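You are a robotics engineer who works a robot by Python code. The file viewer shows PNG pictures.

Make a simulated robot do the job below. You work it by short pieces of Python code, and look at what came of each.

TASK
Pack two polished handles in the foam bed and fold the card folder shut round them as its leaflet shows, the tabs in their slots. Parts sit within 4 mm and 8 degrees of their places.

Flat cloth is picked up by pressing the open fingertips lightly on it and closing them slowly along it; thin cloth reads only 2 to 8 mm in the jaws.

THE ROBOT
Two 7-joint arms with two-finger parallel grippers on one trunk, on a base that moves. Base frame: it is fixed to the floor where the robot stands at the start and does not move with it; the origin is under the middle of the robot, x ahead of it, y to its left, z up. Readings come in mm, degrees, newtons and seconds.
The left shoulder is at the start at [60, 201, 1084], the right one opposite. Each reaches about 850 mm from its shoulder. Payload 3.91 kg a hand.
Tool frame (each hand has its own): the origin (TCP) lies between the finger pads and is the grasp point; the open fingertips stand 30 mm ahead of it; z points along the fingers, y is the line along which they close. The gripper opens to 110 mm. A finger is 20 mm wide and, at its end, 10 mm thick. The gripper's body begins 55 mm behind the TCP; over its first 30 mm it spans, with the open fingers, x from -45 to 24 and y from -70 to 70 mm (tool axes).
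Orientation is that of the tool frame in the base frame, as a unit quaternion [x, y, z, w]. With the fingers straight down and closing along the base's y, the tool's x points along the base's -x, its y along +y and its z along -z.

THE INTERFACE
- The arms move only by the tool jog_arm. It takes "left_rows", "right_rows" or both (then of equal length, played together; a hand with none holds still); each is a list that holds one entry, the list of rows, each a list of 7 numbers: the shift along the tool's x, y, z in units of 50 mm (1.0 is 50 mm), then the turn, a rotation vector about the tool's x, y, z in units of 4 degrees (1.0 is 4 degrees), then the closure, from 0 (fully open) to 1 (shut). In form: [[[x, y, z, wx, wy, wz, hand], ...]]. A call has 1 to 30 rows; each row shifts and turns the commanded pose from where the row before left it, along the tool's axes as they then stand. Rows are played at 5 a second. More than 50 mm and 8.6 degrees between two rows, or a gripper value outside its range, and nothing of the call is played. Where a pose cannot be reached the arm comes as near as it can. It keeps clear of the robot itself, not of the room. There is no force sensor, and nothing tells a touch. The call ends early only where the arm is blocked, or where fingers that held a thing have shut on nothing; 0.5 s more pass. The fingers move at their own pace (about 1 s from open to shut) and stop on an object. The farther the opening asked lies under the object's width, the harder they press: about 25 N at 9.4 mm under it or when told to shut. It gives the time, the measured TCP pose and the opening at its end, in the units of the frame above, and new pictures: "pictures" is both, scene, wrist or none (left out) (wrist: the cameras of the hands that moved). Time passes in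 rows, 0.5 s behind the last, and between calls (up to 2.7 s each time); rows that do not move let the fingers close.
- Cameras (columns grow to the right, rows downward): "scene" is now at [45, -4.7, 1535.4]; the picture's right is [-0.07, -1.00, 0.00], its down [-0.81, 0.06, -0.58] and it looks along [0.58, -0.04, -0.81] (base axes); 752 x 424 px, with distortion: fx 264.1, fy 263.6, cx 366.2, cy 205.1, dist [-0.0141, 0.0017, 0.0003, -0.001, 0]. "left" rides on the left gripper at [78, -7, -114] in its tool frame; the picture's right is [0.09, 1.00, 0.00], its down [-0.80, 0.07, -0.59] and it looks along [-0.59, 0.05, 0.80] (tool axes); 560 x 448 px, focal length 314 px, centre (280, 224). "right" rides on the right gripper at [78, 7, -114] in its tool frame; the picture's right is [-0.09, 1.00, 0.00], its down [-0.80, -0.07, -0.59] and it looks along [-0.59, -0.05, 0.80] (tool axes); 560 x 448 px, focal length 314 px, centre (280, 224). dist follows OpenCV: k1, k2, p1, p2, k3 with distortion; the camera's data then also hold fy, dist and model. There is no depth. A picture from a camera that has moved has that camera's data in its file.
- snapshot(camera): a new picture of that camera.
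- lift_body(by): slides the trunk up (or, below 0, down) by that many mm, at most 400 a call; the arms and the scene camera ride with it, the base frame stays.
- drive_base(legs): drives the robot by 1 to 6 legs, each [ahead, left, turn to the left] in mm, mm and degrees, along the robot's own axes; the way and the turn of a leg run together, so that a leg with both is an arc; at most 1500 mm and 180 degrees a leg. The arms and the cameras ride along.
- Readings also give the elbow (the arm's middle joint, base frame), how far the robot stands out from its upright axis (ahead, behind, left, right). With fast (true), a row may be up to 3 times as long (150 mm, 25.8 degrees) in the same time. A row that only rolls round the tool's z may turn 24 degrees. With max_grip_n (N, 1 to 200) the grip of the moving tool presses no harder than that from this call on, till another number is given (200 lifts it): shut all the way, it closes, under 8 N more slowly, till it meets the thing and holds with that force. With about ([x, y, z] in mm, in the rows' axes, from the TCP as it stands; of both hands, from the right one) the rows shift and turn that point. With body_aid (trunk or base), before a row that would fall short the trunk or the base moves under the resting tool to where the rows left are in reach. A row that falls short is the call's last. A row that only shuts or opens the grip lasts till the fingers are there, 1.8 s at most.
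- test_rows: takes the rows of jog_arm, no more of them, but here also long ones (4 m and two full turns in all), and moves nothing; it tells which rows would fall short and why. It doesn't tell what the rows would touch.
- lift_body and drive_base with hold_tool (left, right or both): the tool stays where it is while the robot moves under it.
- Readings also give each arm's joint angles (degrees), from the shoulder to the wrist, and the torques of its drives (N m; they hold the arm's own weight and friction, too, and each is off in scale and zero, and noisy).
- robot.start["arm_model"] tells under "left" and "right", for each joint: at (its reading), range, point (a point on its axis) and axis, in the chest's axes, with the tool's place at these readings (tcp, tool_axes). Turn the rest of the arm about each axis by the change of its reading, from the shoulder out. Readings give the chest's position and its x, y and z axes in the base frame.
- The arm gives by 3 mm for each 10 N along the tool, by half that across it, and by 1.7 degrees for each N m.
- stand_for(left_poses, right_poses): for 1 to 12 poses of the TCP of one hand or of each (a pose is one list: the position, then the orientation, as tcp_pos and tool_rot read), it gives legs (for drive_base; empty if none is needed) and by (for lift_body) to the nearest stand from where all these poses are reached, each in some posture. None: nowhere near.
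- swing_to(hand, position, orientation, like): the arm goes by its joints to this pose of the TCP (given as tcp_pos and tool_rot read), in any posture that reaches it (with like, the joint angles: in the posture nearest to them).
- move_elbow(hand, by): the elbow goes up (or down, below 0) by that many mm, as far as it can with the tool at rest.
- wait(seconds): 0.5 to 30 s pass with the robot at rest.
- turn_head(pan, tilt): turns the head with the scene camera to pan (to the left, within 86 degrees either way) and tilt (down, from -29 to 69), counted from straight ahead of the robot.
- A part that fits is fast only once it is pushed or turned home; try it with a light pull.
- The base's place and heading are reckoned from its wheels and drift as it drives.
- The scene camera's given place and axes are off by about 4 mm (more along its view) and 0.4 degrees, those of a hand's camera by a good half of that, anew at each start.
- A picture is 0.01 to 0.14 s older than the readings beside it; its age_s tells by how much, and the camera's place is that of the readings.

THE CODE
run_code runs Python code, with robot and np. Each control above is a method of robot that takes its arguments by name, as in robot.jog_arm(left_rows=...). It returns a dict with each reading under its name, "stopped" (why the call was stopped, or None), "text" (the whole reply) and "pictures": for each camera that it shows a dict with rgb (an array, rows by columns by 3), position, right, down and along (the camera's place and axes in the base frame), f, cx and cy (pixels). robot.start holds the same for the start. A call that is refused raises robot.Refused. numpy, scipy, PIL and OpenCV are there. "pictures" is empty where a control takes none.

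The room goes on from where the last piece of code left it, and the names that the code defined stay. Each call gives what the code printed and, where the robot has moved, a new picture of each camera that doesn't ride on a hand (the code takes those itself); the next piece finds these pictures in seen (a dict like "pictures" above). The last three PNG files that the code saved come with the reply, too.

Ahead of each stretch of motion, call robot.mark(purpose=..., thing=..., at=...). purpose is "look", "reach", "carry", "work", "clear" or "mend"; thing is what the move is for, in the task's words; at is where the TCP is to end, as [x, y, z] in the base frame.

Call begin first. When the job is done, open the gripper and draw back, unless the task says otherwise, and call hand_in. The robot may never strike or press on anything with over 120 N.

Request:
begin()

```text
The code runs in /workdir/runs/start0.
time: 0.0
left_tcp_pos: [362.5, 260.8, 1120.0]
left_tool_rot: [0.0, 1.0, 0.0, -0.001]
left_width: 110.0
left_joint angles: [-2.5, 0.6, 2.7, 106.4, -20.6, 75.9, 10.8]
left_joint torques: [-2.75, -5.01, 2.49, -5.9, 0.03, 0.06, 0.0]
left_elbow: [64.2, 317.0, 1402.9]
right_tcp_pos: [366.0, -89.7, 1158.9]
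right_tool_rot: [0.0, 1.0, 0.0, 0.0]
right_width: 110.1
right_joint angles: [-35.1, 12.1, -2.2, 97.5, -16.4, 82.0, 36.9]
right_joint torques: [-3.01, -6.35, 1.59, -6.03, 0.06, 0.01, 0.0]
right_elbow: [120.1, -276.5, 1406.1]
trunk travel left (down, up): [-528.0, 62.0]
robot x, y, heading: [-0.3, -1.4, -0.0]
stands out: [419.0, 287.0, 384.0, 348.0]
chest position: [1.3, -0.3, 1083.7]
chest axes: [[1.0, 0.0, -0.0012], [0.0, 1.0, -0.0003], [0.0012, 0.0003, 1.0]]
head pan, tilt: [-4.1, 54.5]
at 0 s; pictures: scene
```

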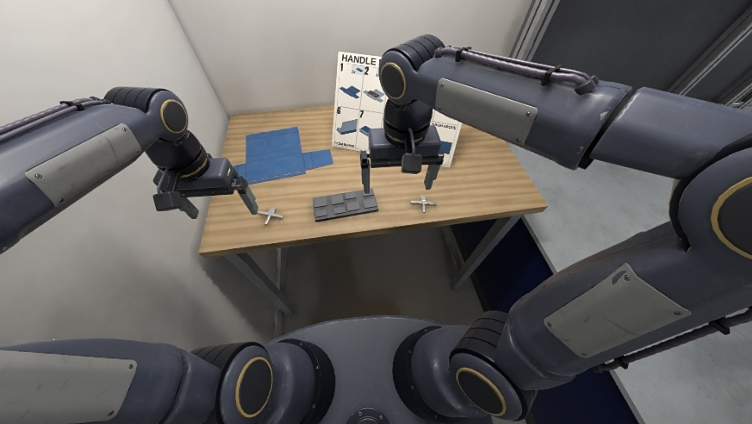

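```python
from PIL import Image
import cv2, json
print(robot.start.keys())
print(robot.start['arm_model'])
def save(p,name,scale=1,crop=None):
    im=Image.fromarray(p['rgb'] if isinstance(p,dict) else p)
    if crop: im=im.crop(crop)
    if scale!=1: im=im.resize((int(im.width*scale),int(im.height*scale)),Image.LANCZOS)
    im.save(name)
P0={}
for c in ['scene','left','right']:
    r=robot.snapshot(camera=c)
    P0[c]=r['pictures'][c]
    print({k:v for k,v in P0[c].items() if k!='rgb'})
save(P0['scene'],'s.png',4,(180,30,560,270))
save(P0['left'],'l.png',2);save(P0['right'],'r.png',2)
```

```text
dict_keys(['stopped', 'text', 'time', 'left_tcp_pos', 'left_tool_rot', 'left_width', 'left_joint angles', 'left_joint torques', 'left_elbow', 'right_tcp_pos', 'right_tool_rot', 'right_width', 'right_joint angles', 'right_joint torques', 'right_elbow', 'trunk travel left (down, up)', 'robot x, y, heading', 'stands out', 'chest position', 'chest axes', 'head pan, tilt', 'pictures', 'arm_model'])
{'left': {'at': [-2.53, 0.57, 2.72, 106.42, -20.64, 75.85, 10.85], 'range': [[-129.0, 129.0], [-84.0, 118.0], [-147.0, 147.0], [2.0, 152.0], [-164.0, 164.0], [-115.0, 115.0], [-172.0, 172.0]], 'point': [[58.9, 145.9, -150.8], [58.7, 201.0, 0.4], [59.6, 235.7, 95.6], [61.7, 316.7, 318.0], [156.8, 298.5, 293.7], [358.9, 259.8, 242.0], [359.0, 259.8, 172.0]], 'axis': [[-0.0011, 0.3426, 0.9395], [0.0445, 0.9386, -0.3422], [-0.0089, -0.3421, -0.9396], [0.0919, 0.9354, -0.3415], [-0.9526, 0.1824, 0.2434], [0.1882, 0.9821, 0.0005], [-0.0012, -0.0003, 1.0]], 'slides': [False, False, False, False, False, False, False], 'tcp': [359.2, 259.8, 37.0], 'tool_axes': [[-1.0, 0.0, -0.0012], [0.0, 1.0, 0.0003], [0.0012, 0.0003, -1.0]]}, 'right': {'at': [-35.14, 12.09, -2.17, 97.5, -16.43, 81.97, 36.95],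 'range': [[-129.0, 129.0], [-84.0, 118.0], [-147.0, 147.0], [2.0, 152.0], [-164.0, 164.0], [-115.0, 115.0], [-172.0, 172.0]], 'point': [[58.9, -146.5, -150.9], [58.7, -201.8, 0.2], [76.0, -224.3, 97.6], [116.2, -276.9, 324.7], [195.3, -217.5, 310.9], [363.2, -91.2, 281.5], [363.3, -91.2, 211.5]], 'axis': [[0.0011, 0.3432, -0.9393], [-0.576, 0.768, 0.28], [0.1702, -0.2223, 0.96], [-0.5453, 0.7902, 0.2797], [0.7916, 0.5952, -0.1384], [-0.6011, 0.7992, -0.0004], [0.0013, 0.0004, -1.0]], 'slides': [False, False, False, False, False, False, False], 'tcp': [363.5, -91.1, 76.5], 'tool_axes': [[-1.0, 0.0, -0.0013], [0.0, 1.0, 0.0004], [0.0013, 0.0004, -1.0]]}}
{'position': array([  45. ,   -4.7, 1535.4]), 'right': array([-7.090e-02, -9.975e-01,  4.000e-04]), 'down': array([-0.8123,  0.0575, -0.5805]), 'along': array([ 0.579 , -0.0415, -0.8143]), 'f': 264.1, 'cx': 366.2, 'cy': 205.1, 'fy': 263.6, 'dist': array([-0.0141,  0.0017,  0.0003, -0.001 ,  0.    ]), 'model': 'radial', 'age_s': 0.029}
{'position': array([ 284.3,  254.3, 1232.4]), 'right': array([-8.790e-02,  9.961e-01, -1.000e-04]), 'down': array([0.8007, 0.0707, 0.5948]), 'along': array([ 0.5926,  0.0523, -0.8038]), 'f': 314.5, 'cx': 280.0, 'cy': 224.0, 'age_s': 0.026}
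{'position': array([ 288. ,  -83.8, 1272.6]), 'right': array([0.0889, 0.996 , 0.0012]), 'down': array([ 0.8019, -0.0723,  0.593 ]), 'along': array([ 0.5907, -0.0518, -0.8052]), 'f': 314.5, 'cx': 280.0, 'cy': 224.0, 'age_s': 0.035}
at 0 s; pictures: s.png, l.png, r.png
```

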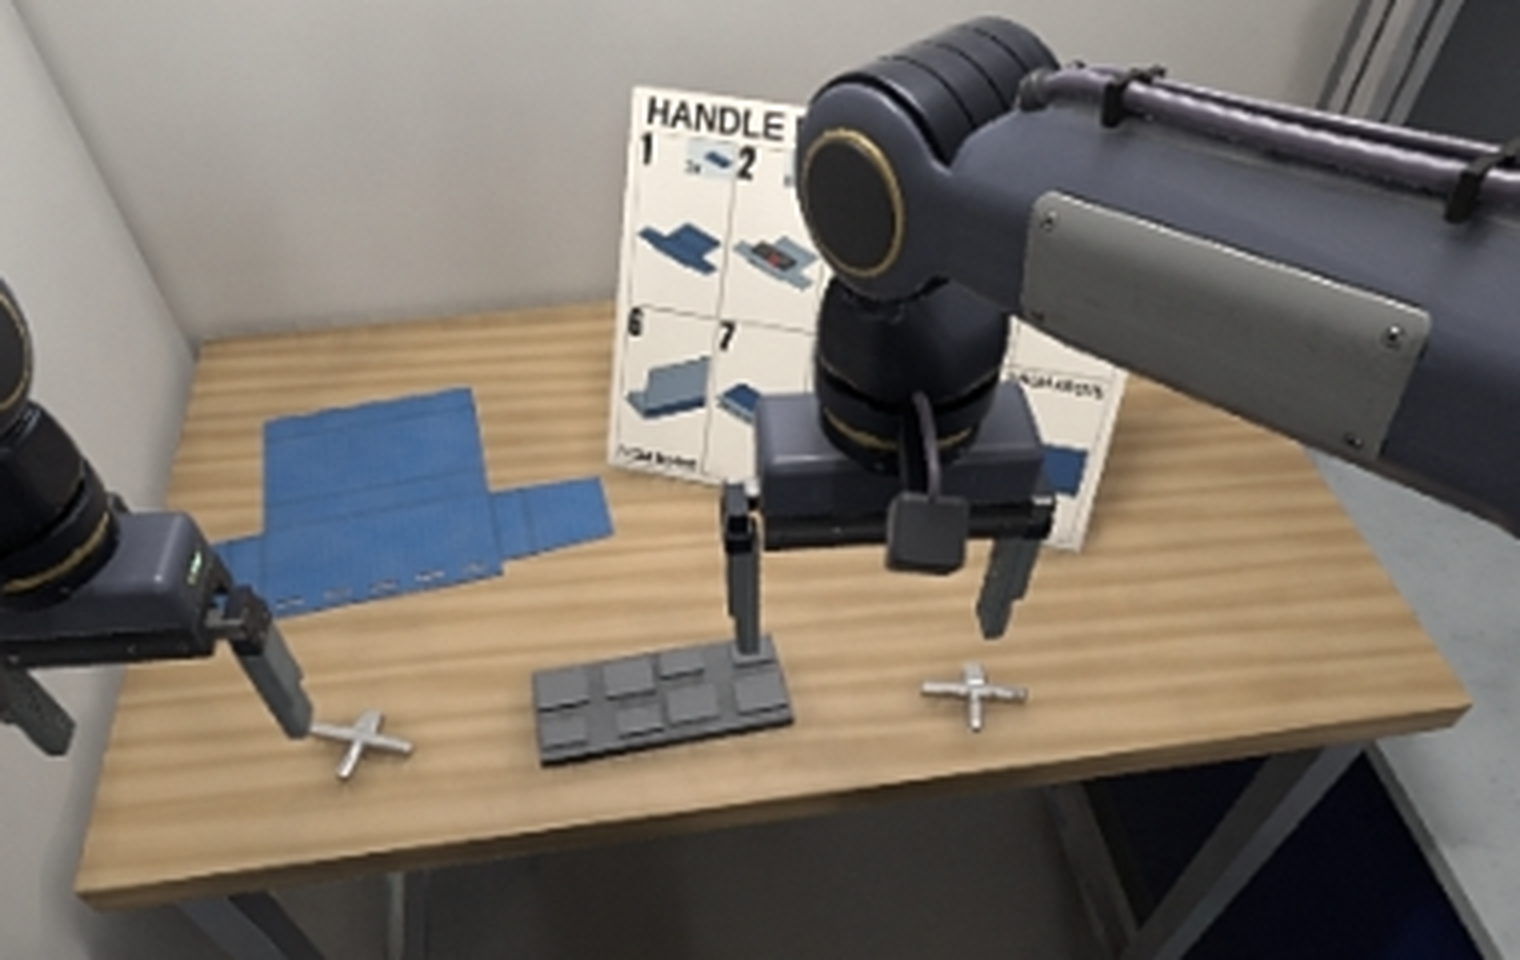

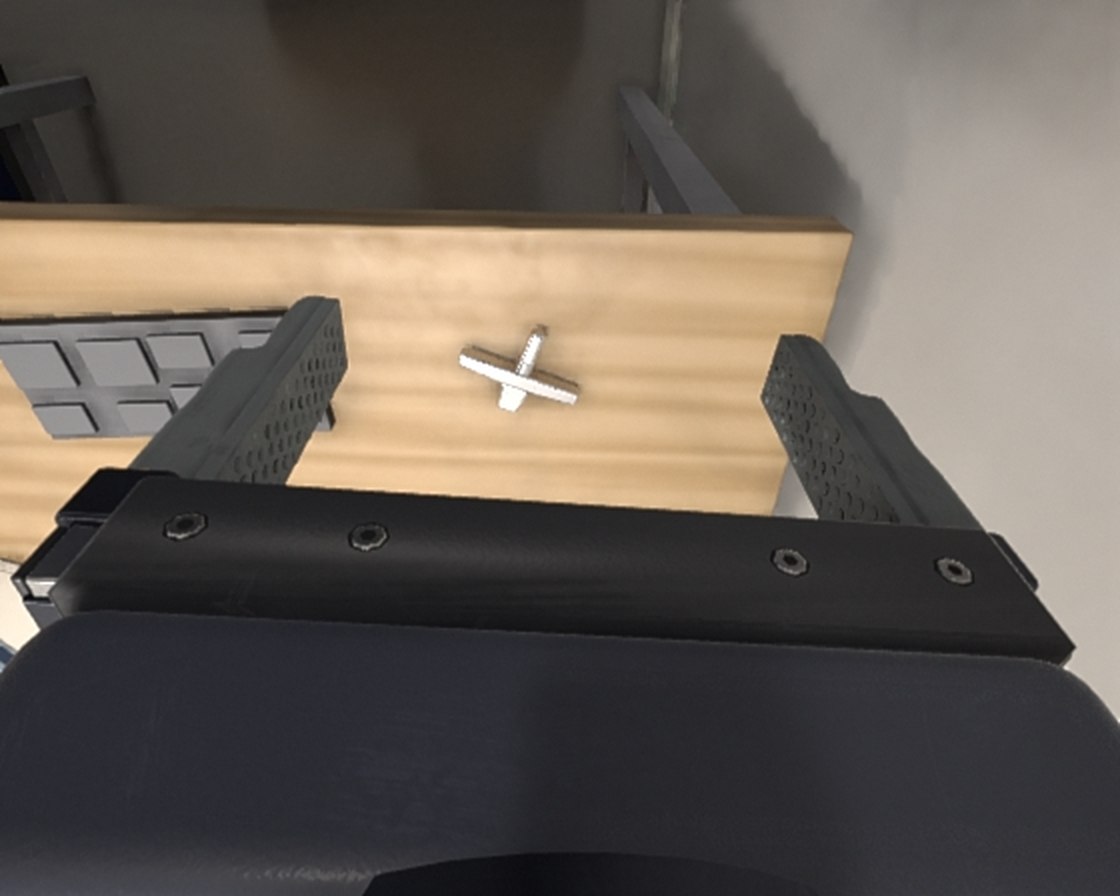

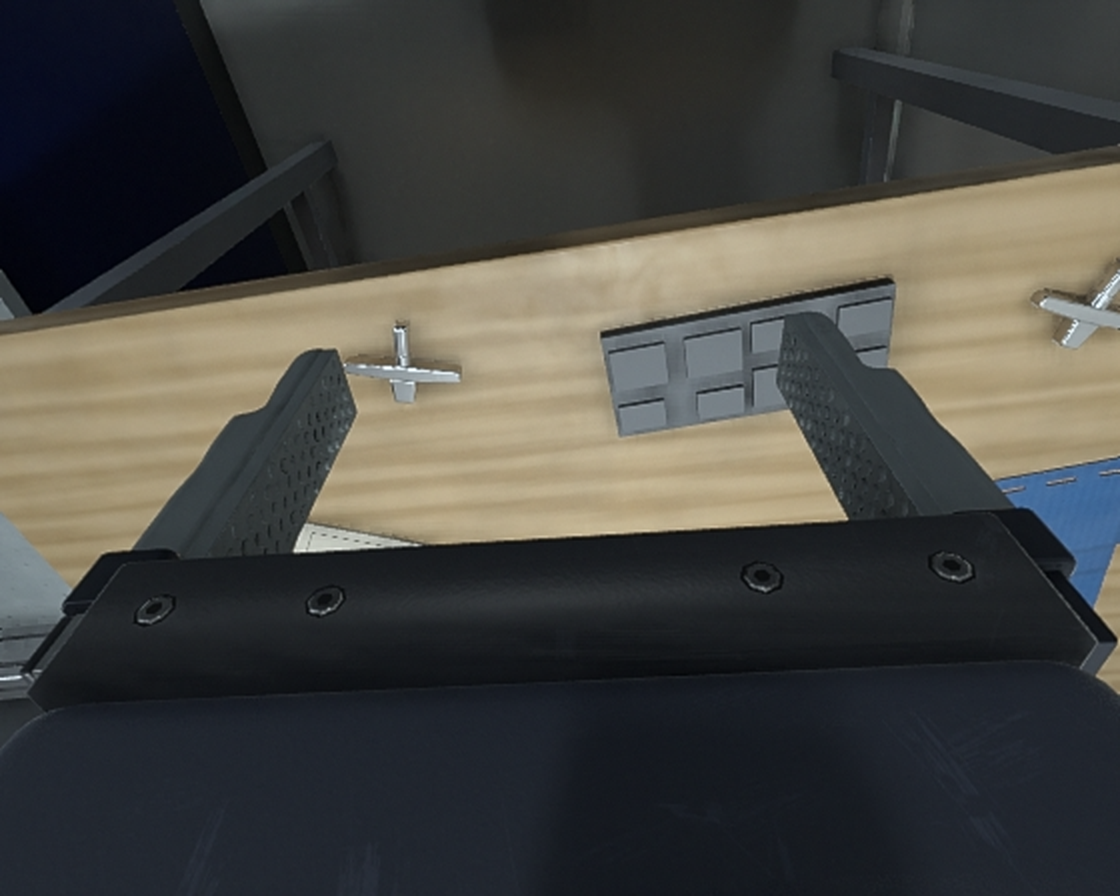

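```python
from scipy.spatial.transform import Rotation as Rot
def ray(p,u,v):
    fy=p.get('fy',p['f'])
    if 'dist' in p:
        K=np.array([[p['f'],0,p['cx']],[0,fy,p['cy']],[0,0,1]])
        x,y=cv2.undistortPoints(np.array([[[u,v]]],float),K,np.array(p['dist']))[0,0]
    else: x,y=(u-p['cx'])/p['f'],(v-p['cy'])/fy
    d=x*np.array(p['right'])+y*np.array(p['down'])+np.array(p['along'])
    return np.array(p['position'],float),d/np.linalg.norm(d)
def hit(p,u,v,z):
    o,d=ray(p,u,v); return o+d*(z-o[2])/d[2]
def proj(p,X):
    X=np.atleast_2d(np.array(X,float))-p['position']
    c=np.stack([X@p['right'],X@p['down'],X@p['along']],1)
    K=np.array([[p['f'],0,p['cx']],[0,p.get('fy',p['f']),p['cy']],[0,0,1]])
    return cv2.projectPoints(c,np.zeros(3),np.zeros(3),K,np.array(p.get('dist',np.zeros(5)),float))[0][:,0]
def tri(*obs):
    A=np.zeros((3,3));b=np.zeros(3);R=[]
    for p,u,v in obs:
        o,d=ray(p,u,v);M=np.eye(3)-np.outer(d,d);A+=M;b+=M@o;R.append((o,M))
    X=np.linalg.solve(A,b)
    return X,[float(np.linalg.norm(M@(X-o))) for o,M in R]
np.set_printoptions(precision=1,suppress=True)
S=P0['scene'];L=P0['left'];R_=P0['right']
sc=lambda u,v:(S,180+u/4-.5,30+v/4-.5)
h2=lambda p,u,v:(p,u/2-.5,v/2-.5)
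print('table corner',tri(sc(78,891),h2(L,851,233)))
print('foam near right top',tri(sc(794,714),h2(R_,601,338)))
print('foam near left',tri(sc(541,761),h2(R_,895,283)))
print('foam far right',tri(sc(771,635),h2(R_,619,436)))
print('handle R',tri(sc(975,690),h2(R_,403,372)))
print('handle L',tri(sc(364,737),h2(L,520,378),h2(R_,1093,312)))
```

```text
table corner (array([377.4, 415.9, 895.8]), [1.1463022279212185, 1.1463022279213546])
foam near right top (array([465.8, -71.4, 922.1]), [3.787013505979154, 3.78701350597919])
foam near left (array([457.1, 112.3, 895.4]), [1.8260443126610058, 1.8260443126610233])
foam far right (array([564.3, -62.7, 889.6]), [3.222742932723659, 3.222742932723316])
handle R (array([ 461.3, -191.9,  949. ]), [0.10238182170429028, 0.1023818217041779])
handle L (array([488. , 245.1, 891. ]), [3.5086930337846423, 4.110730180168857, 0.8248723918319733])
at 0 s; pictures: none, as the robot has not moved
```

```python
def ortho(p,z,xr,yr,s=2,name=None,grid=50):
    # image up = +x, image right = -y
    xs=np.arange(xr[1],xr[0],-1/s); ys=np.arange(yr[1],yr[0],-1/s)
    YY,XX=np.meshgrid(ys,xs)
    X=np.stack([XX,YY,np.full_like(XX,z)],-1).reshape(-1,3)
    uv=proj(p,X).reshape(len(xs),len(ys),2).astype(np.float32)
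    im=cv2.remap(p['rgb'],uv[...,0],uv[...,1],cv2.INTER_CUBIC)
    if grid:
        ov=im.copy()
        for x in range(int(np.ceil(xr[0]/grid))*grid,int(xr[1]),grid):
            r=int(round((xr[1]-x)*s));cv2.line(ov,(0,r),(im.shape[1],r),(255,0,0),1);cv2.putText(im,str(x),(2,r-2),0,.45,(255,0,0),1)
        for y in range(int(np.ceil(yr[0]/grid))*grid,int(yr[1]),grid):
            c=int(round((yr[1]-y)*s));cv2.line(ov,(c,0),(c,im.shape[0]),(255,0,0),1);cv2.putText(im,str(y),(c+2,12),0,.45,(255,0,0),1)
        im=cv2.addWeighted(im,.75,ov,.25,0)
    if name: Image.fromarray(im).save(name)
    return im
ortho(S,888,(330,1100),(-600,520),1.2,'o.png')
print(hit(*sc(608,466),888),hit(*sc(1080,548),888))
for z in [1000,1050,1100,1150]: print(hit(*sc(634,87),z))
```

```text
[774.3  67.9 888. ] [ 645.2 -329.3  888. ]
[1246.4   30.8 1000. ]
[1134.2   27.5 1050. ]
[1022.    24.2 1100. ]
[ 909.8   20.9 1150. ]
at 0 s; pictures: o.png
```

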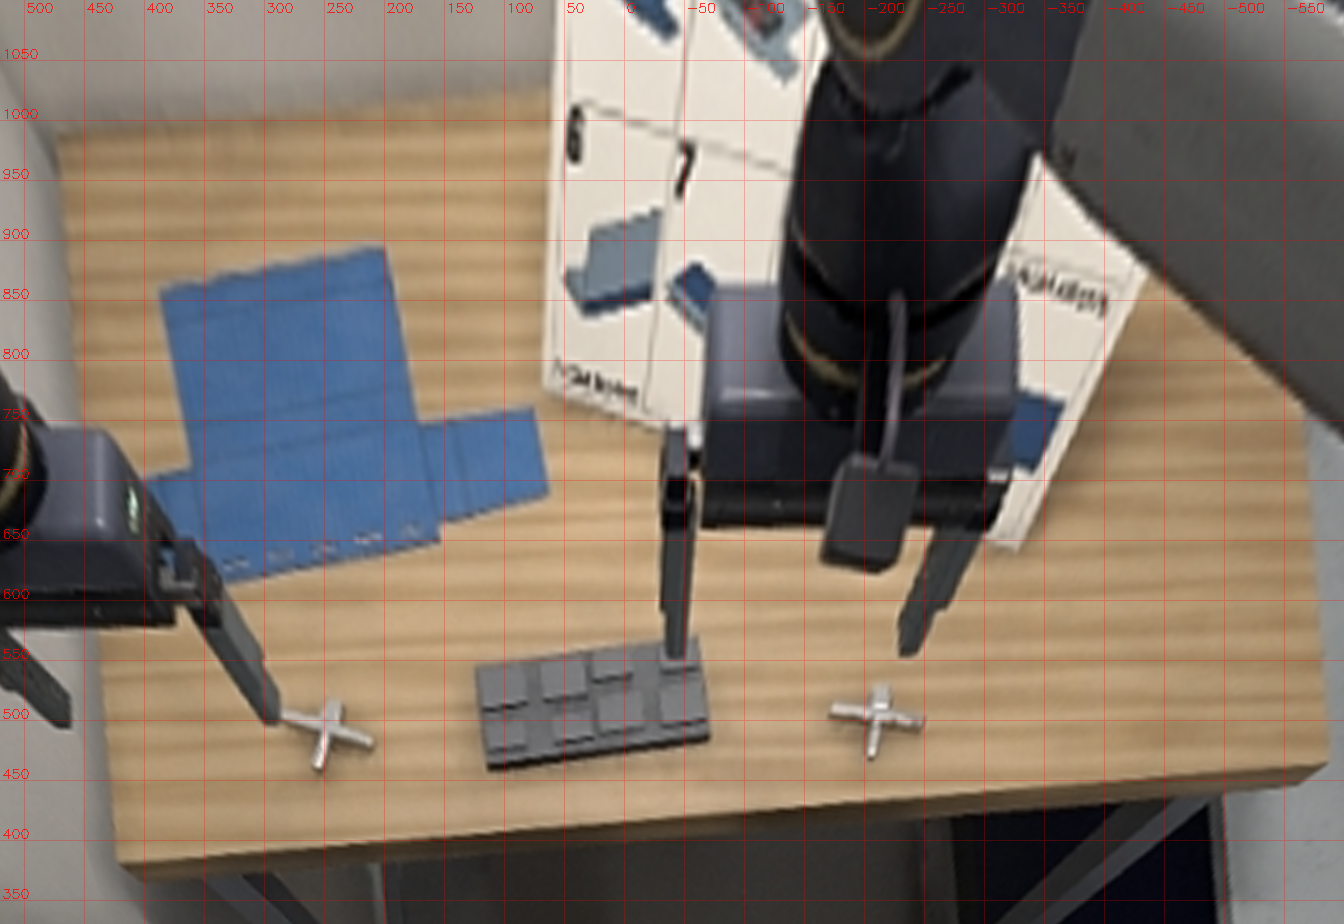

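```python
from scipy.spatial.transform import Slerp
CMD={h:[np.array(robot.start[h+'_tcp_pos'],float),Rot.from_quat(robot.start[h+'_tool_rot']),0.0] for h in ['left','right']}
DOWN=Rot.from_quat([0,1,0,0])
def ori(yaw=0,pitch=0,roll=0):
    # yaw about base z; pitch>0: fingers lean ahead (to the side away from the camera); roll>0: fingers lean to the left
    return Rot.from_euler('z',yaw,degrees=True)*Rot.from_euler('y',-pitch,degrees=True)*Rot.from_euler('x',roll,degrees=True)*DOWN
def cl(w): return float(np.clip(1-w/110,0,1))
def seg(a,b,v=40,w=7.5,n=None,ease=True):
    p0,R0,g0=a;p1,R1,g1=b
    p1=np.array(p1,float)
    d=np.linalg.norm(p1-p0);ang=np.degrees((R0.inv()*R1).magnitude())
    k=1.3 if ease else 1
    if n is None: n=max(1,int(np.ceil(k*max(d/v,ang/w))))
    rv=(R0.inv()*R1).as_rotvec();out=[]
    for i in range(1,n+1):
        t=i/n
        s=0.5*t+0.5*(3*t*t-2*t**3) if ease else t
        out.append([p0+(p1-p0)*s,R0*Rot.from_rotvec(rv*s),g1])
    return out
def rows_of(start,poses):
    p,R,g=start;rows=[]
    for p1,R1,g1 in poses:
        rows.append([*map(float,R.inv().apply(np.array(p1)-p)/50),*map(float,np.degrees((R.inv()*R1).as_rotvec())/4),float(g1)])
        p,R=np.array(p1,float),R1
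    return rows
def plan(h,*wps,start=None):
    cur=start or CMD[h];out=[]
    for w in wps:
        w=dict(w)
        p=w.pop('p',cur[0]);R=w.pop('R',cur[1]);g=w.pop('g',cur[2])
        out+=seg(cur,[p,R,g],**w);cur=out[-1]
    return out
LAST=robot.start
def report(r):
    print('t',r['time'],'stopped',r['stopped'])
    for h in ['left','right']:
        p=np.array(r[h+'_tcp_pos']);R=Rot.from_quat(r[h+'_tool_rot'])
        print(h,p,'err',p-CMD[h][0],'rot',np.degrees((R*CMD[h][1].inv()).as_rotvec()),'w',r[h+'_width'],'q',r[h+'_joint angles'])
def test(left=None,right=None):
    kw={}
    for h,ps in (('left',left),('right',right)):
        if ps: kw[h+'_rows']=[rows_of(CMD[h],ps)]
    r=robot.test_rows(**kw);print(r['text']);return r
def run(left=None,right=None,pictures='wrist',**kw):
    global LAST
    PS={h:list(ps) for h,ps in (('left',left),('right',right)) if ps}
    n=max(map(len,PS.values()))
    for h in PS: PS[h]+= [PS[h][-1]]*(n-len(PS[h]))
    for i in range(0,n,30):
        a={h+'_rows':[rows_of(CMD[h],PS[h][i:i+30])] for h in PS}
        if pictures and i+30>=n: a['pictures']=pictures
        r=robot.jog_arm(**a,**kw);LAST=r
        for h in PS: CMD[h]=list(PS[h][i:i+30][-1])
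        if r['stopped']:
            print('STOPPED',r['text']);break
    report(r);return r
ps=plan('right',dict(p=[585,-92,1125],R=ori(-18,48)))
print(len(ps));t=test(right=ps)
```

```text
9
every row is in reach
at 0 s; pictures: scene
```

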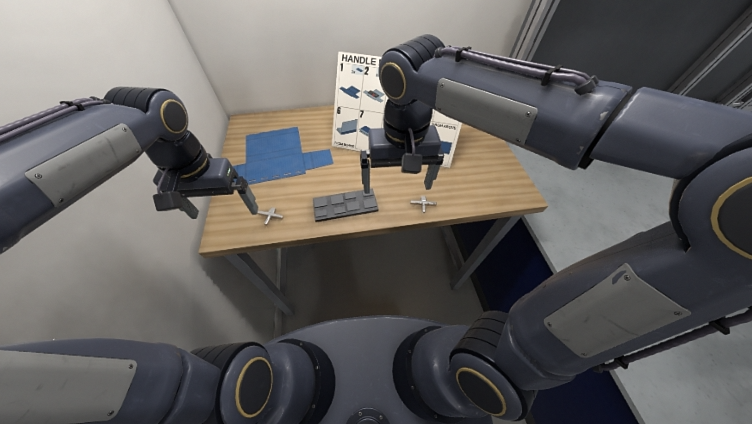

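```python
print(ori(-18,48).apply([0,0,1])*100)
robot.mark(purpose='look',thing='leaflet',at=[585,-92,1125])
r=run(right=ps)
A1=r['pictures']['right']
save(A1['rgb'][::-1,::-1].copy(),'r.png',3)
```

```text
[ 70.7 -23.  -66.9]
t 2.8 stopped None
left [ 363.7  261.2 1120. ] err [1.2 0.4 0. ] rot [-0.1  0.   0. ] w 110.0 q [-2.5, 0.5, 2.7, 106.4, -20.6, 76.0, 10.7]
right [ 583.8  -93.6 1126.1] err [-1.2 -1.6  1.1] rot [-0.2  0.1  0. ] w 110.1 q [-41.8, 31.7, -18.4, 93.4, -63.3, 43.0, 81.6]
at 3 s; pictures: scene, r.png
```

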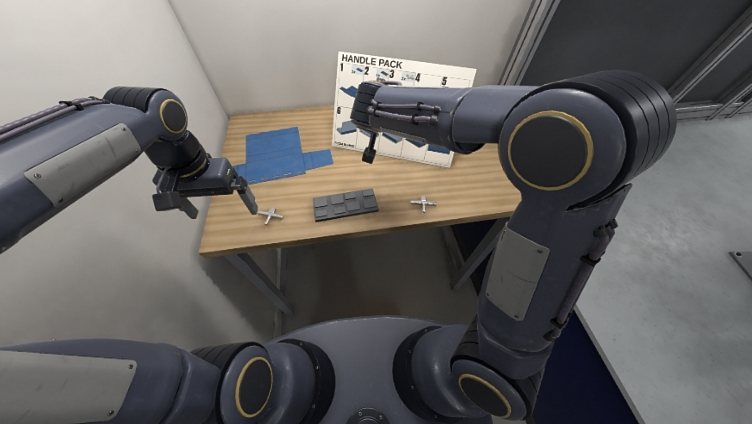

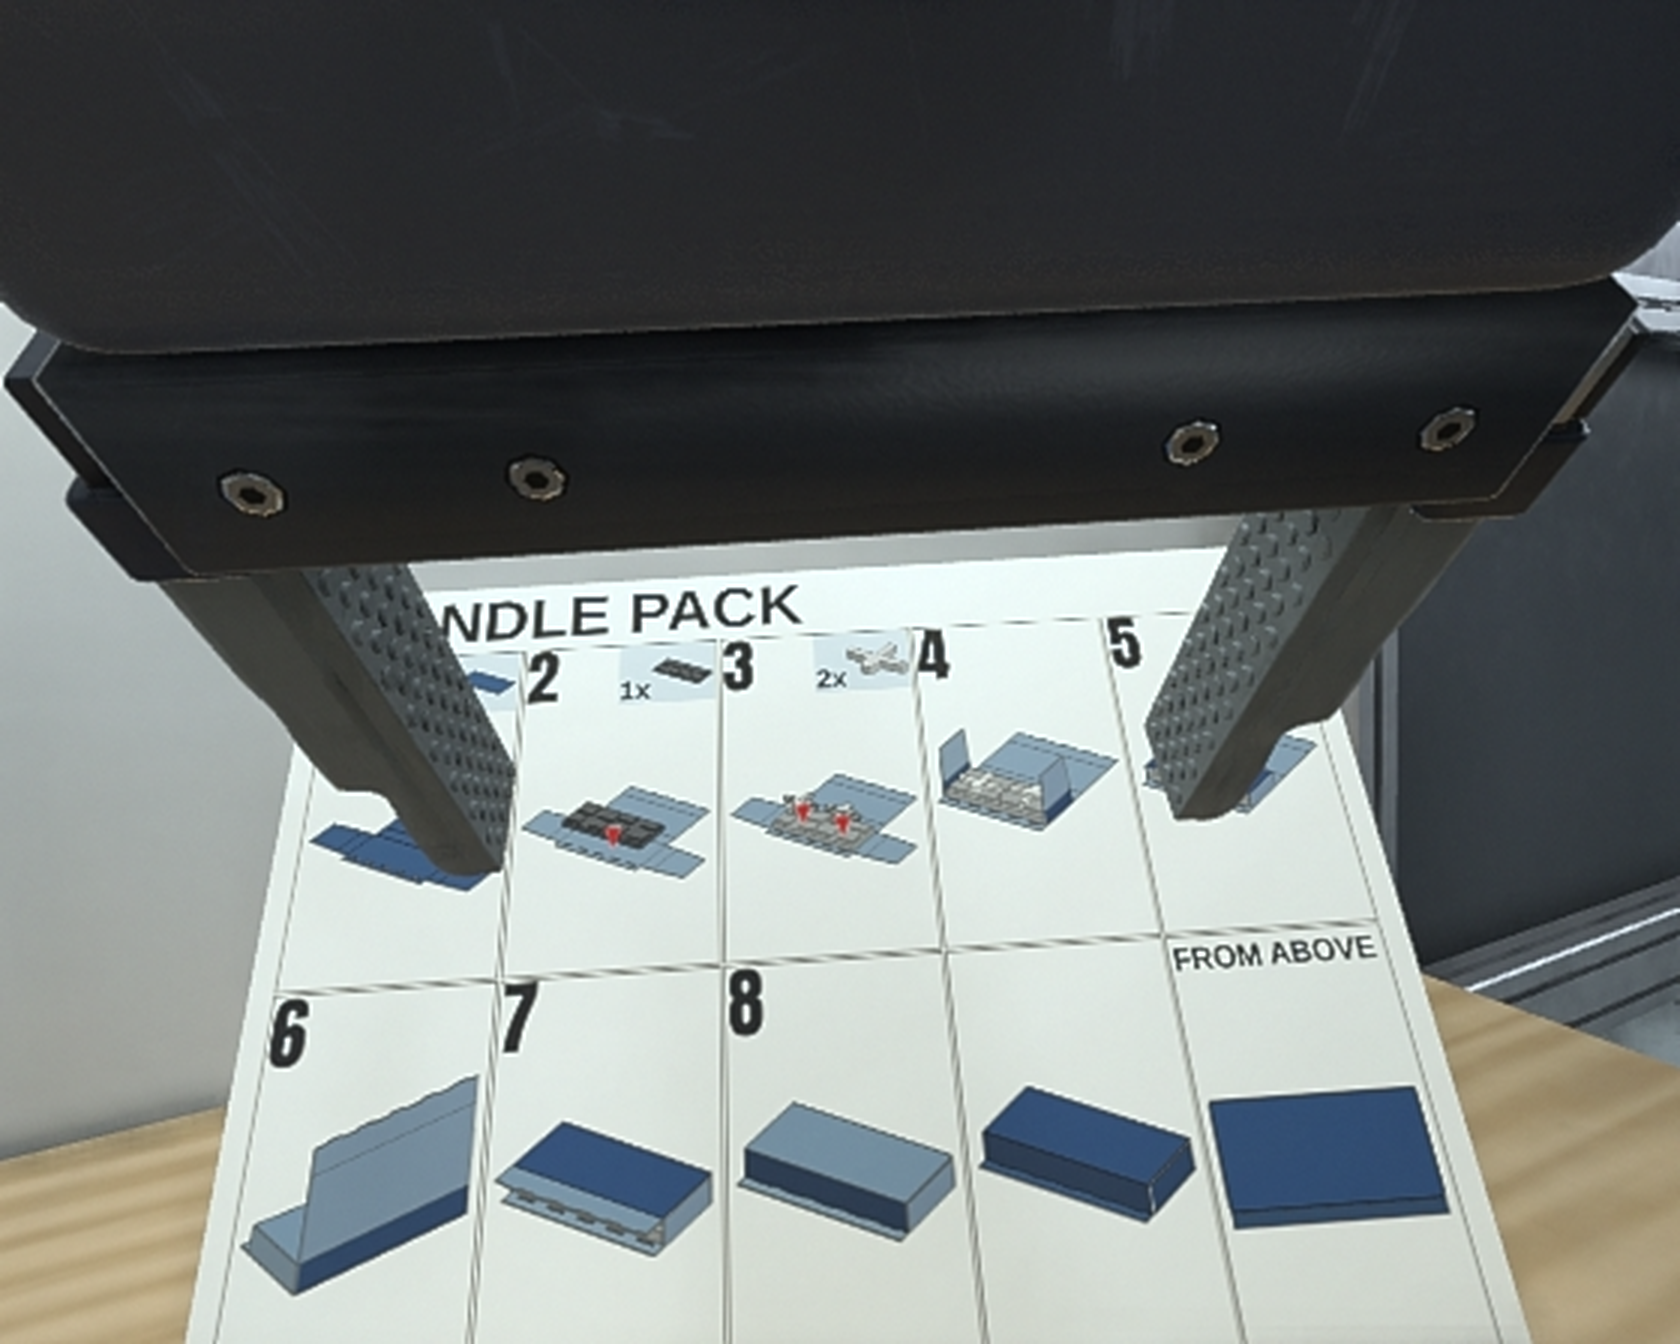

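```python
def snap(c,n=4):
    ps=[robot.snapshot(camera=c)['pictures'][c] for _ in range(n)]
    p=dict(ps[-1]);p['rgb']=np.mean([q['rgb'].astype(float) for q in ps],0).round().astype(np.uint8);return p
A1=snap('right',6);S1=snap('scene',6)
im=A1['rgb'][::-1,::-1].copy()
save(im,'a.png',10,(168,240,315,305))
save(im,'b.png',10,(305,230,450,300))
save(im,'c.png',6,(70,345,330,440))
```

```text
at 3 s; pictures: a.png, b.png, c.png
```

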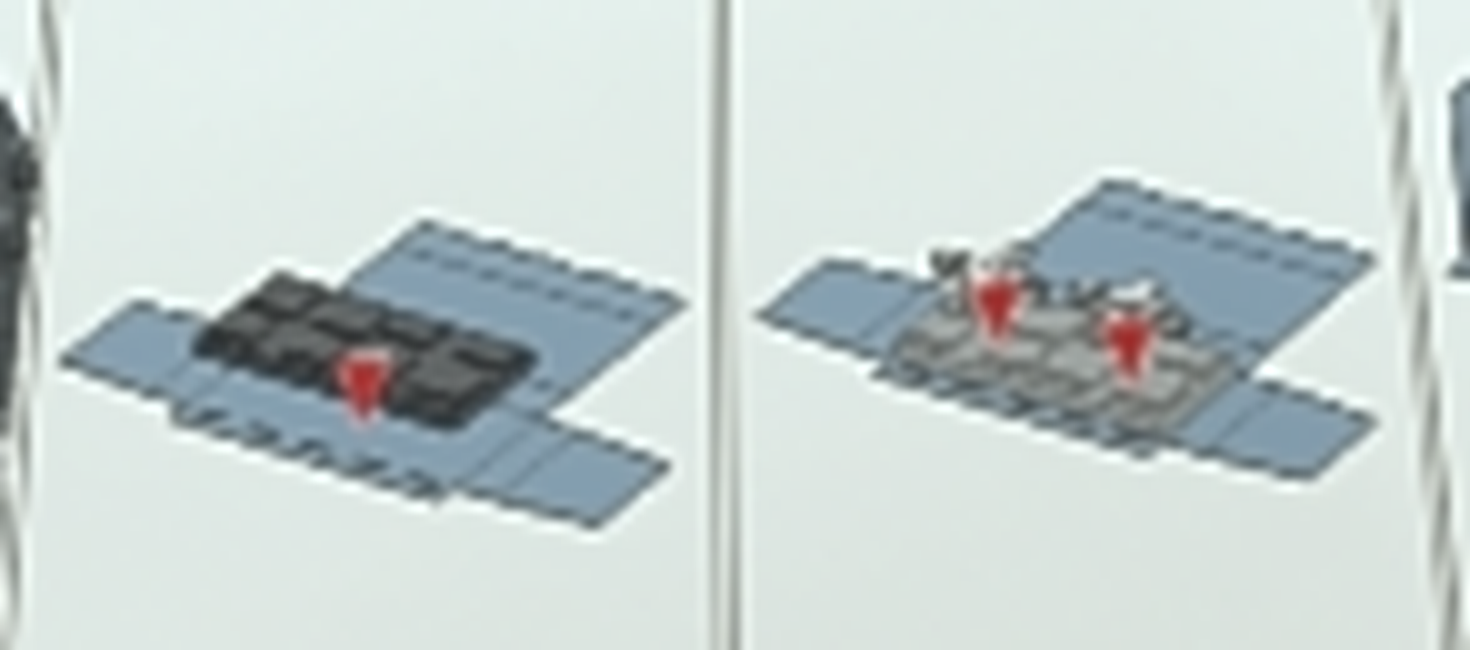

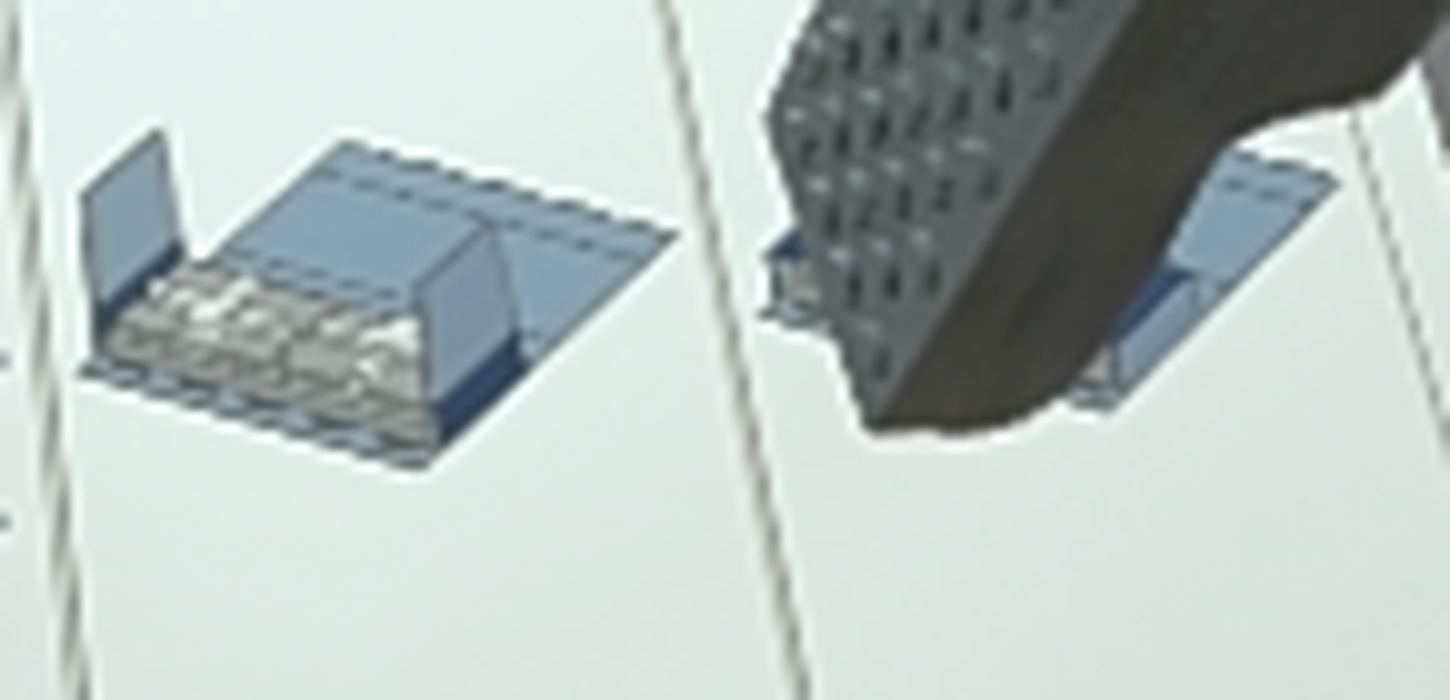

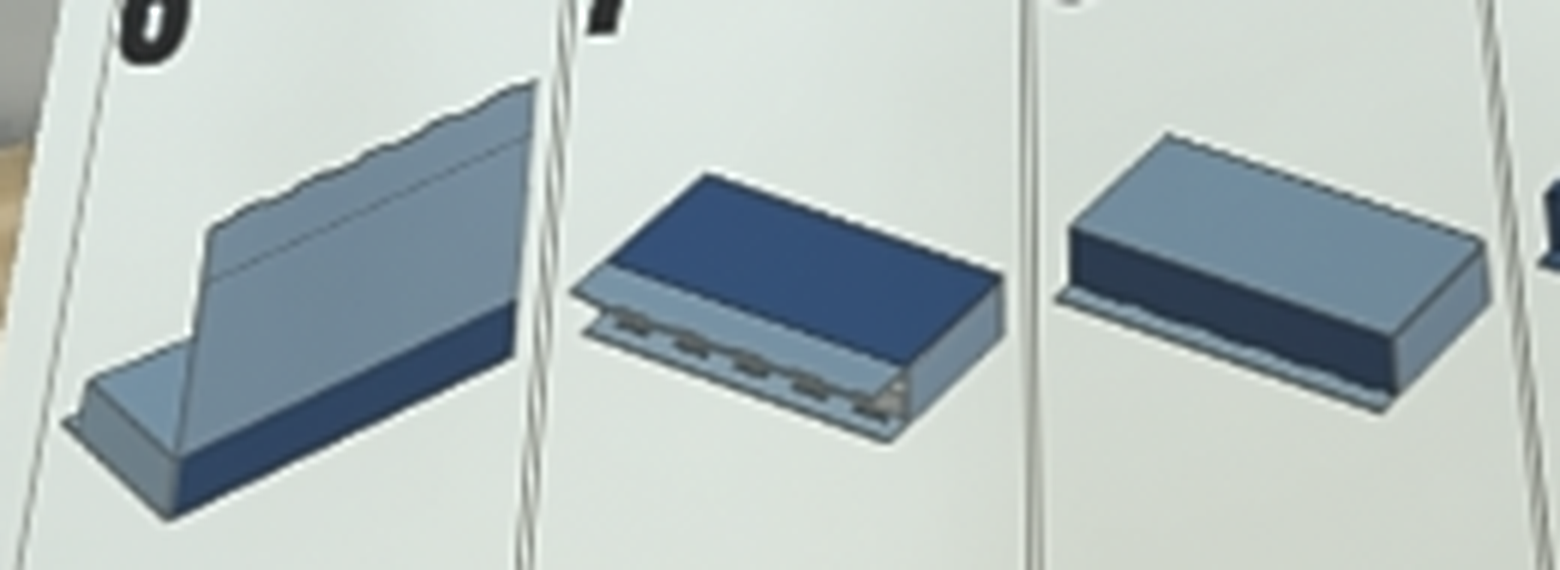

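```python
print(r['text'])
for u,v in [(678,5),(668,120)]: print('wall floor',hit(*h2(L,u,v),0))
for u,v in [(905,5),(897,50)]: print('wall floor',hit(*h2(R_,u,v),0))
save(S1,'s.png',9,(222,110,392,232))
ortho(S1,888,(430,930),(-280,520),2,'o.png')
save(np.clip((S1['rgb']/255.)**.6*255,0,255).astype(np.uint8),'t.png',2)
```

```text
time: 2.8
left_tcp_pos: [363.7, 261.2, 1120.0]
left_tool_rot: [0.0, 1.0, -0.001, -0.001]
left_width: 110.0
left_joint angles: [-2.5, 0.5, 2.7, 106.4, -20.6, 76.0, 10.7]
left_joint torques: [-2.63, -4.7, 2.45, -5.84, 0.05, 0.07, -0.01]
left_elbow: [64.2, 317.0, 1402.9]
right_tcp_pos: [583.8, -93.6, 1126.1]
right_tool_rot: [0.142, 0.903, -0.065, 0.401]
right_width: 110.1
right_joint angles: [-41.8, 31.7, -18.4, 93.4, -63.3, 43.0, 81.6]
right_joint torques: [-4.98, -10.98, 0.56, -5.99, -0.6, -0.22, 0.03]
right_elbow: [192.3, -190.0, 1397.4]
right joints allow a turn about the tool's z of: [180.0, -260.0]
trunk travel left (down, up): [-528.0, 62.0]
robot x, y, heading: [-0.3, -1.4, -0.0]
stands out: [631.0, 287.0, 384.0, 298.0]
chest position: [1.6, -0.1, 1083.7]
chest axes: [[1.0, 0.0, -0.0015], [0.0, 1.0, -0.0005], [0.0015, 0.0005, 1.0]]
head pan, tilt: [-4.1, 54.5]
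wall floor [295.4 443.3   0. ]
wall floor [459.9 458.5   0. ]
wall floor [364.2 482.1   0. ]
wall floor [427.6 483.2   0. ]
at 3 s; pictures: s.png, o.png, t.png
```

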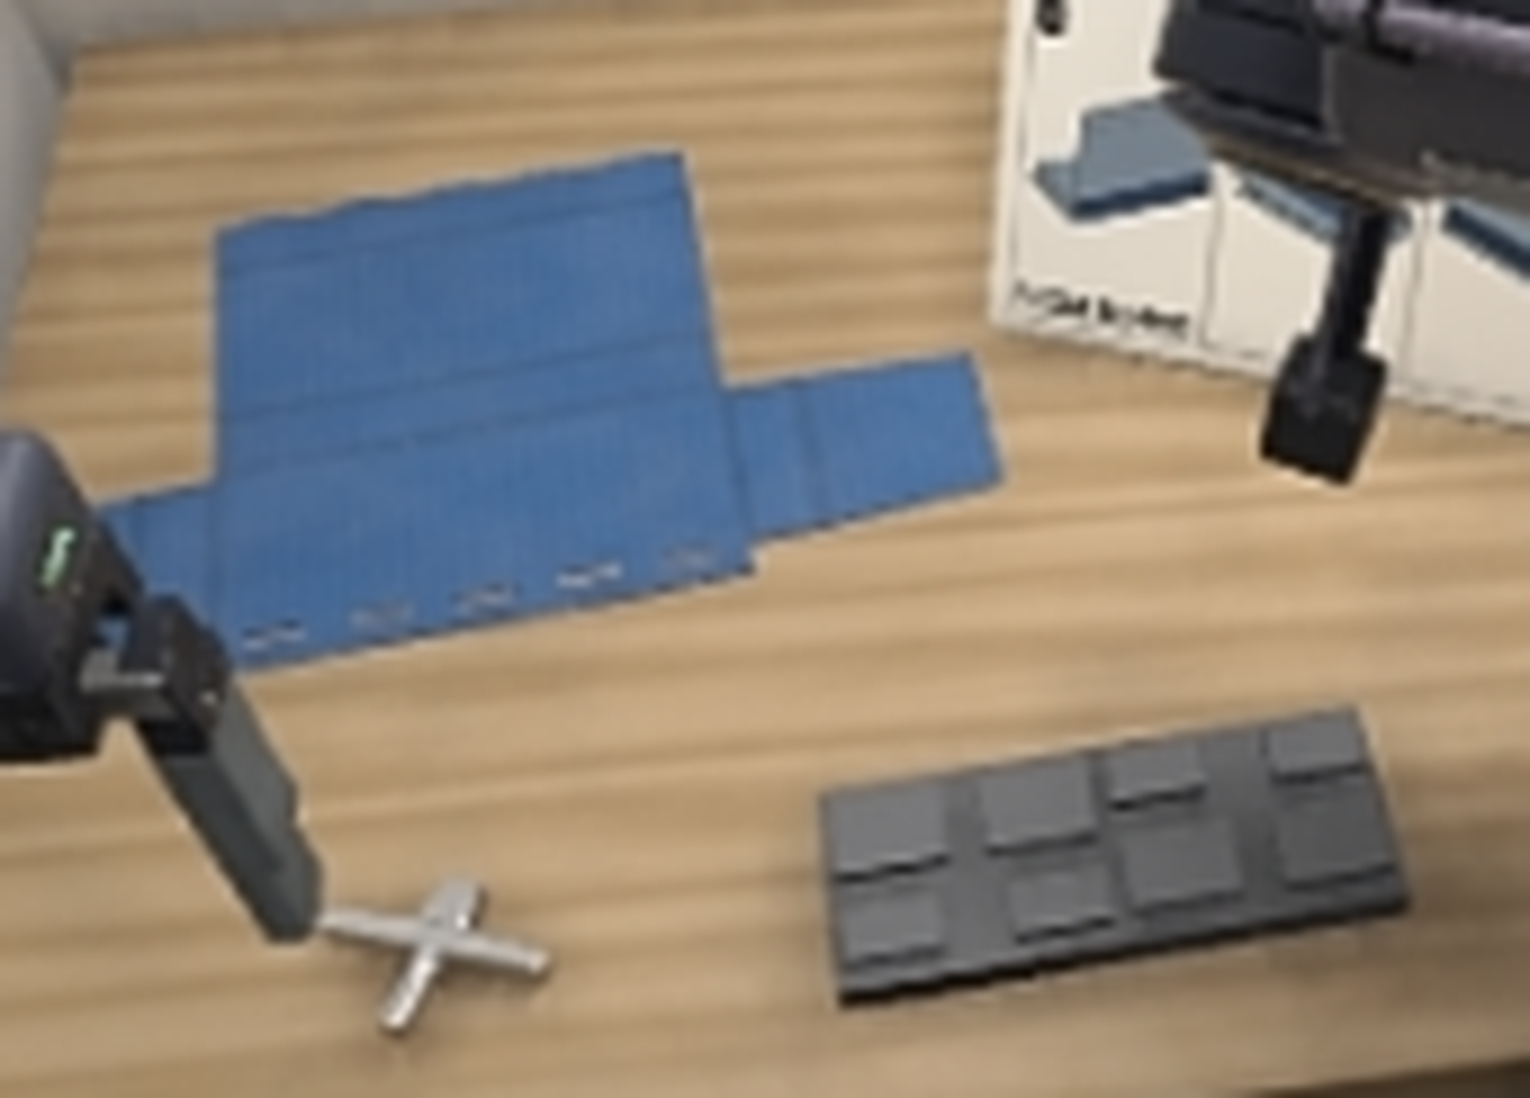

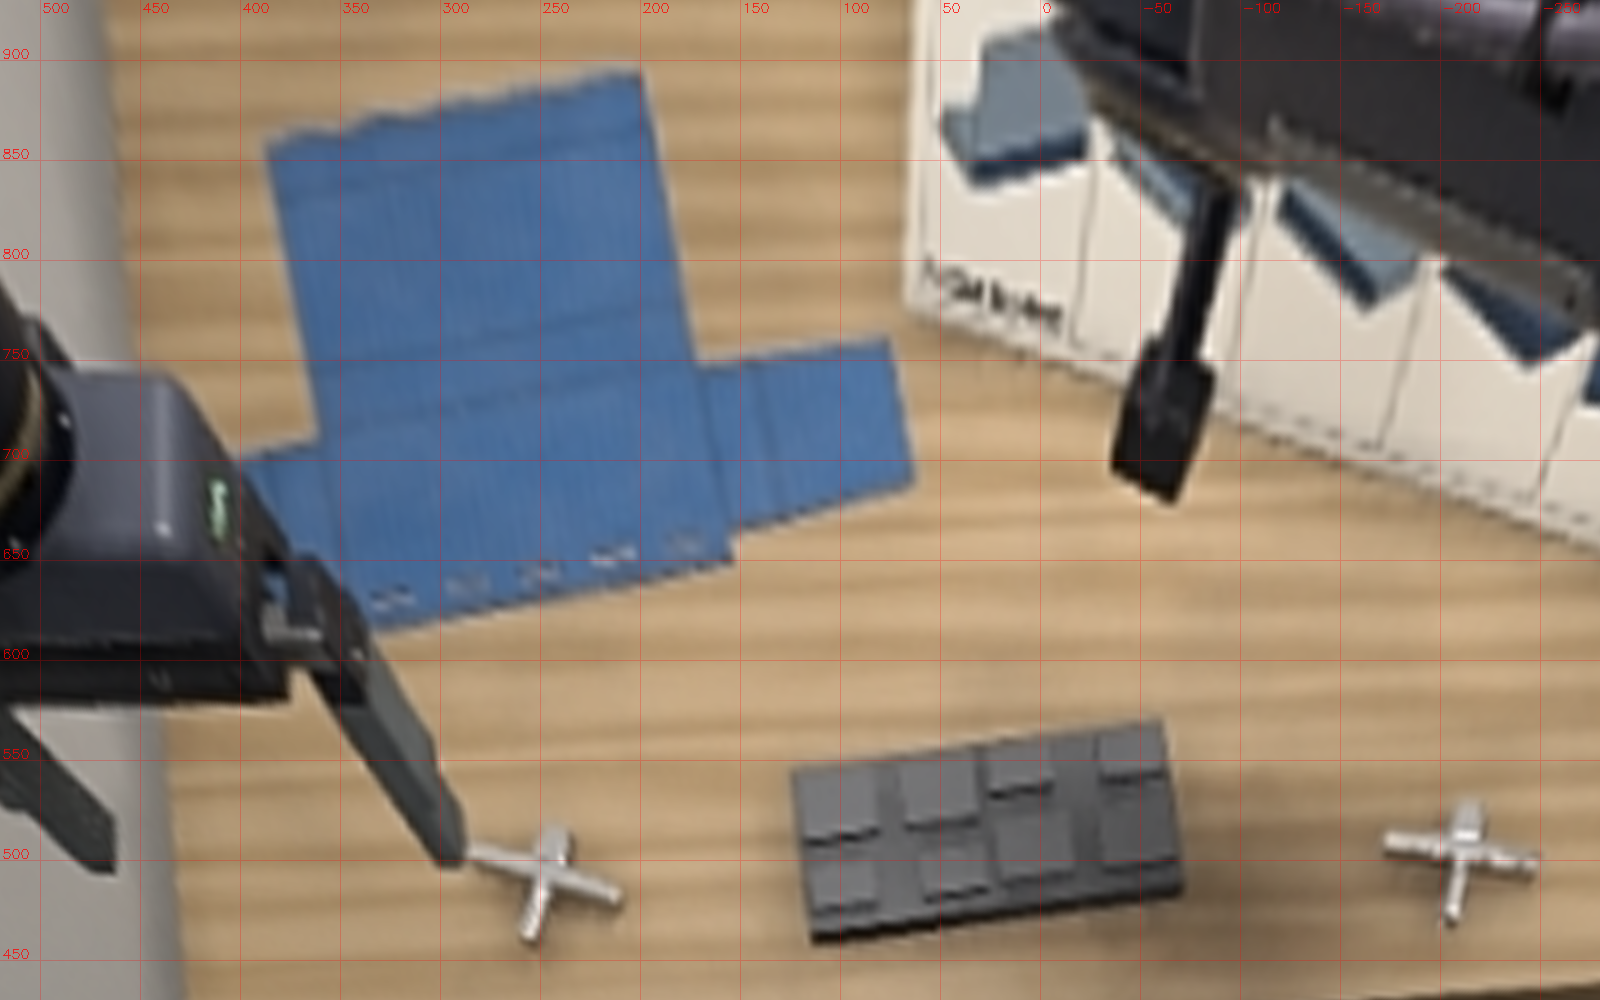

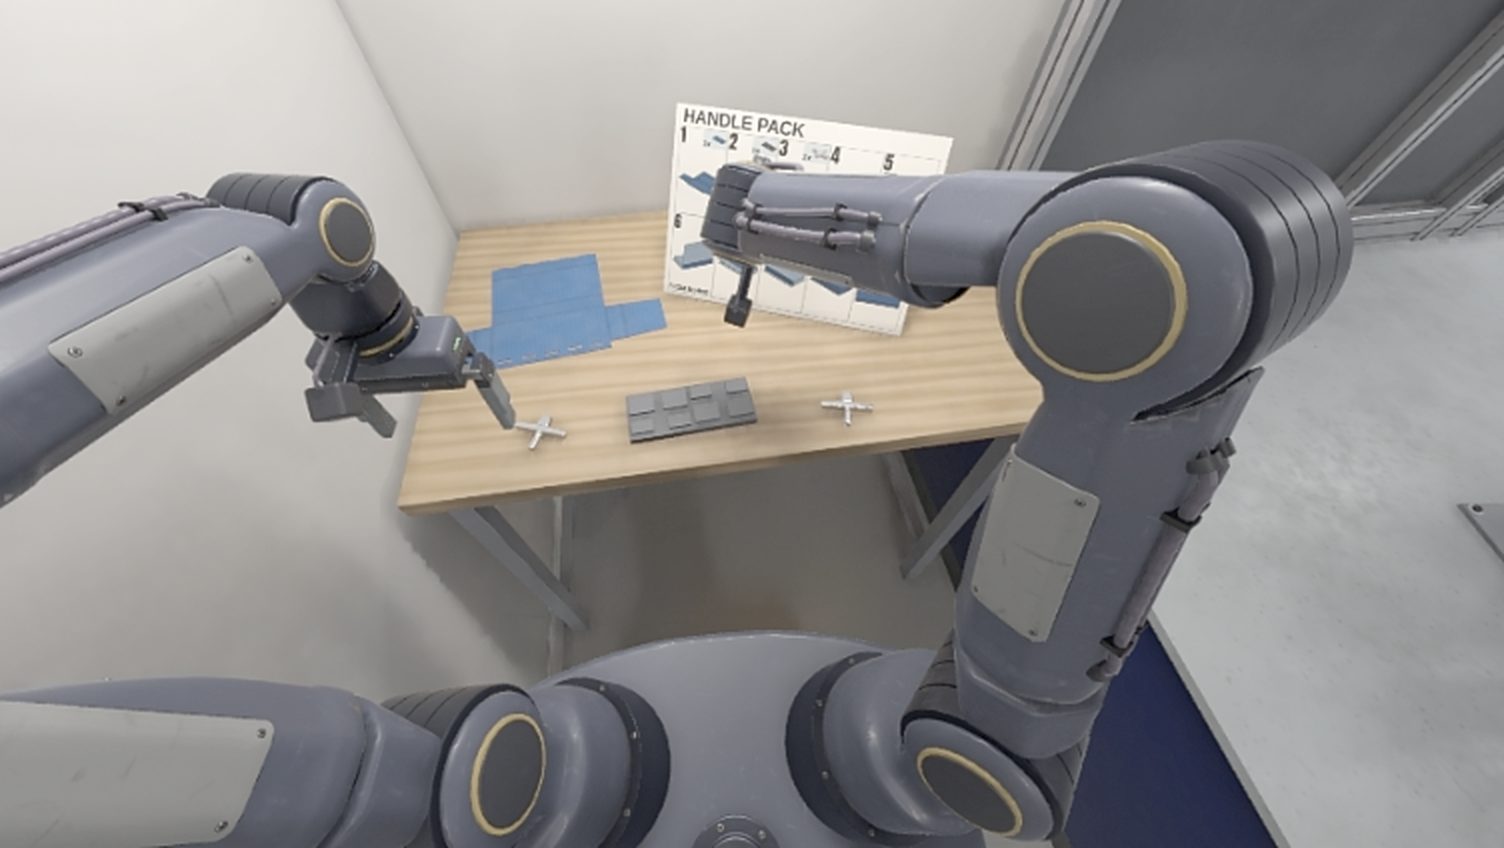

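```python
def rel(p,b=(150,-10,18)):
    q=Rot.from_euler('z',-b[2],degrees=True).apply([p[0]-b[0],p[1]-b[1],p[2]]);return q
pr=plan('right',dict(p=rel([518,-15,1040]),R=ori(97.5-18,0)))
pl=plan('left',dict(p=rel([462,250,1060]),R=ori(5-18,20),n=len(pr)))
print(pr[-1][0],pl[-1][0],len(pr))
t=test(left=pl,right=pr)
```

```text
[ 348.4 -118.5 1040. ] [ 377.1  150.9 1060. ] 19
every row is in reach
at 3 s; pictures: scene
```

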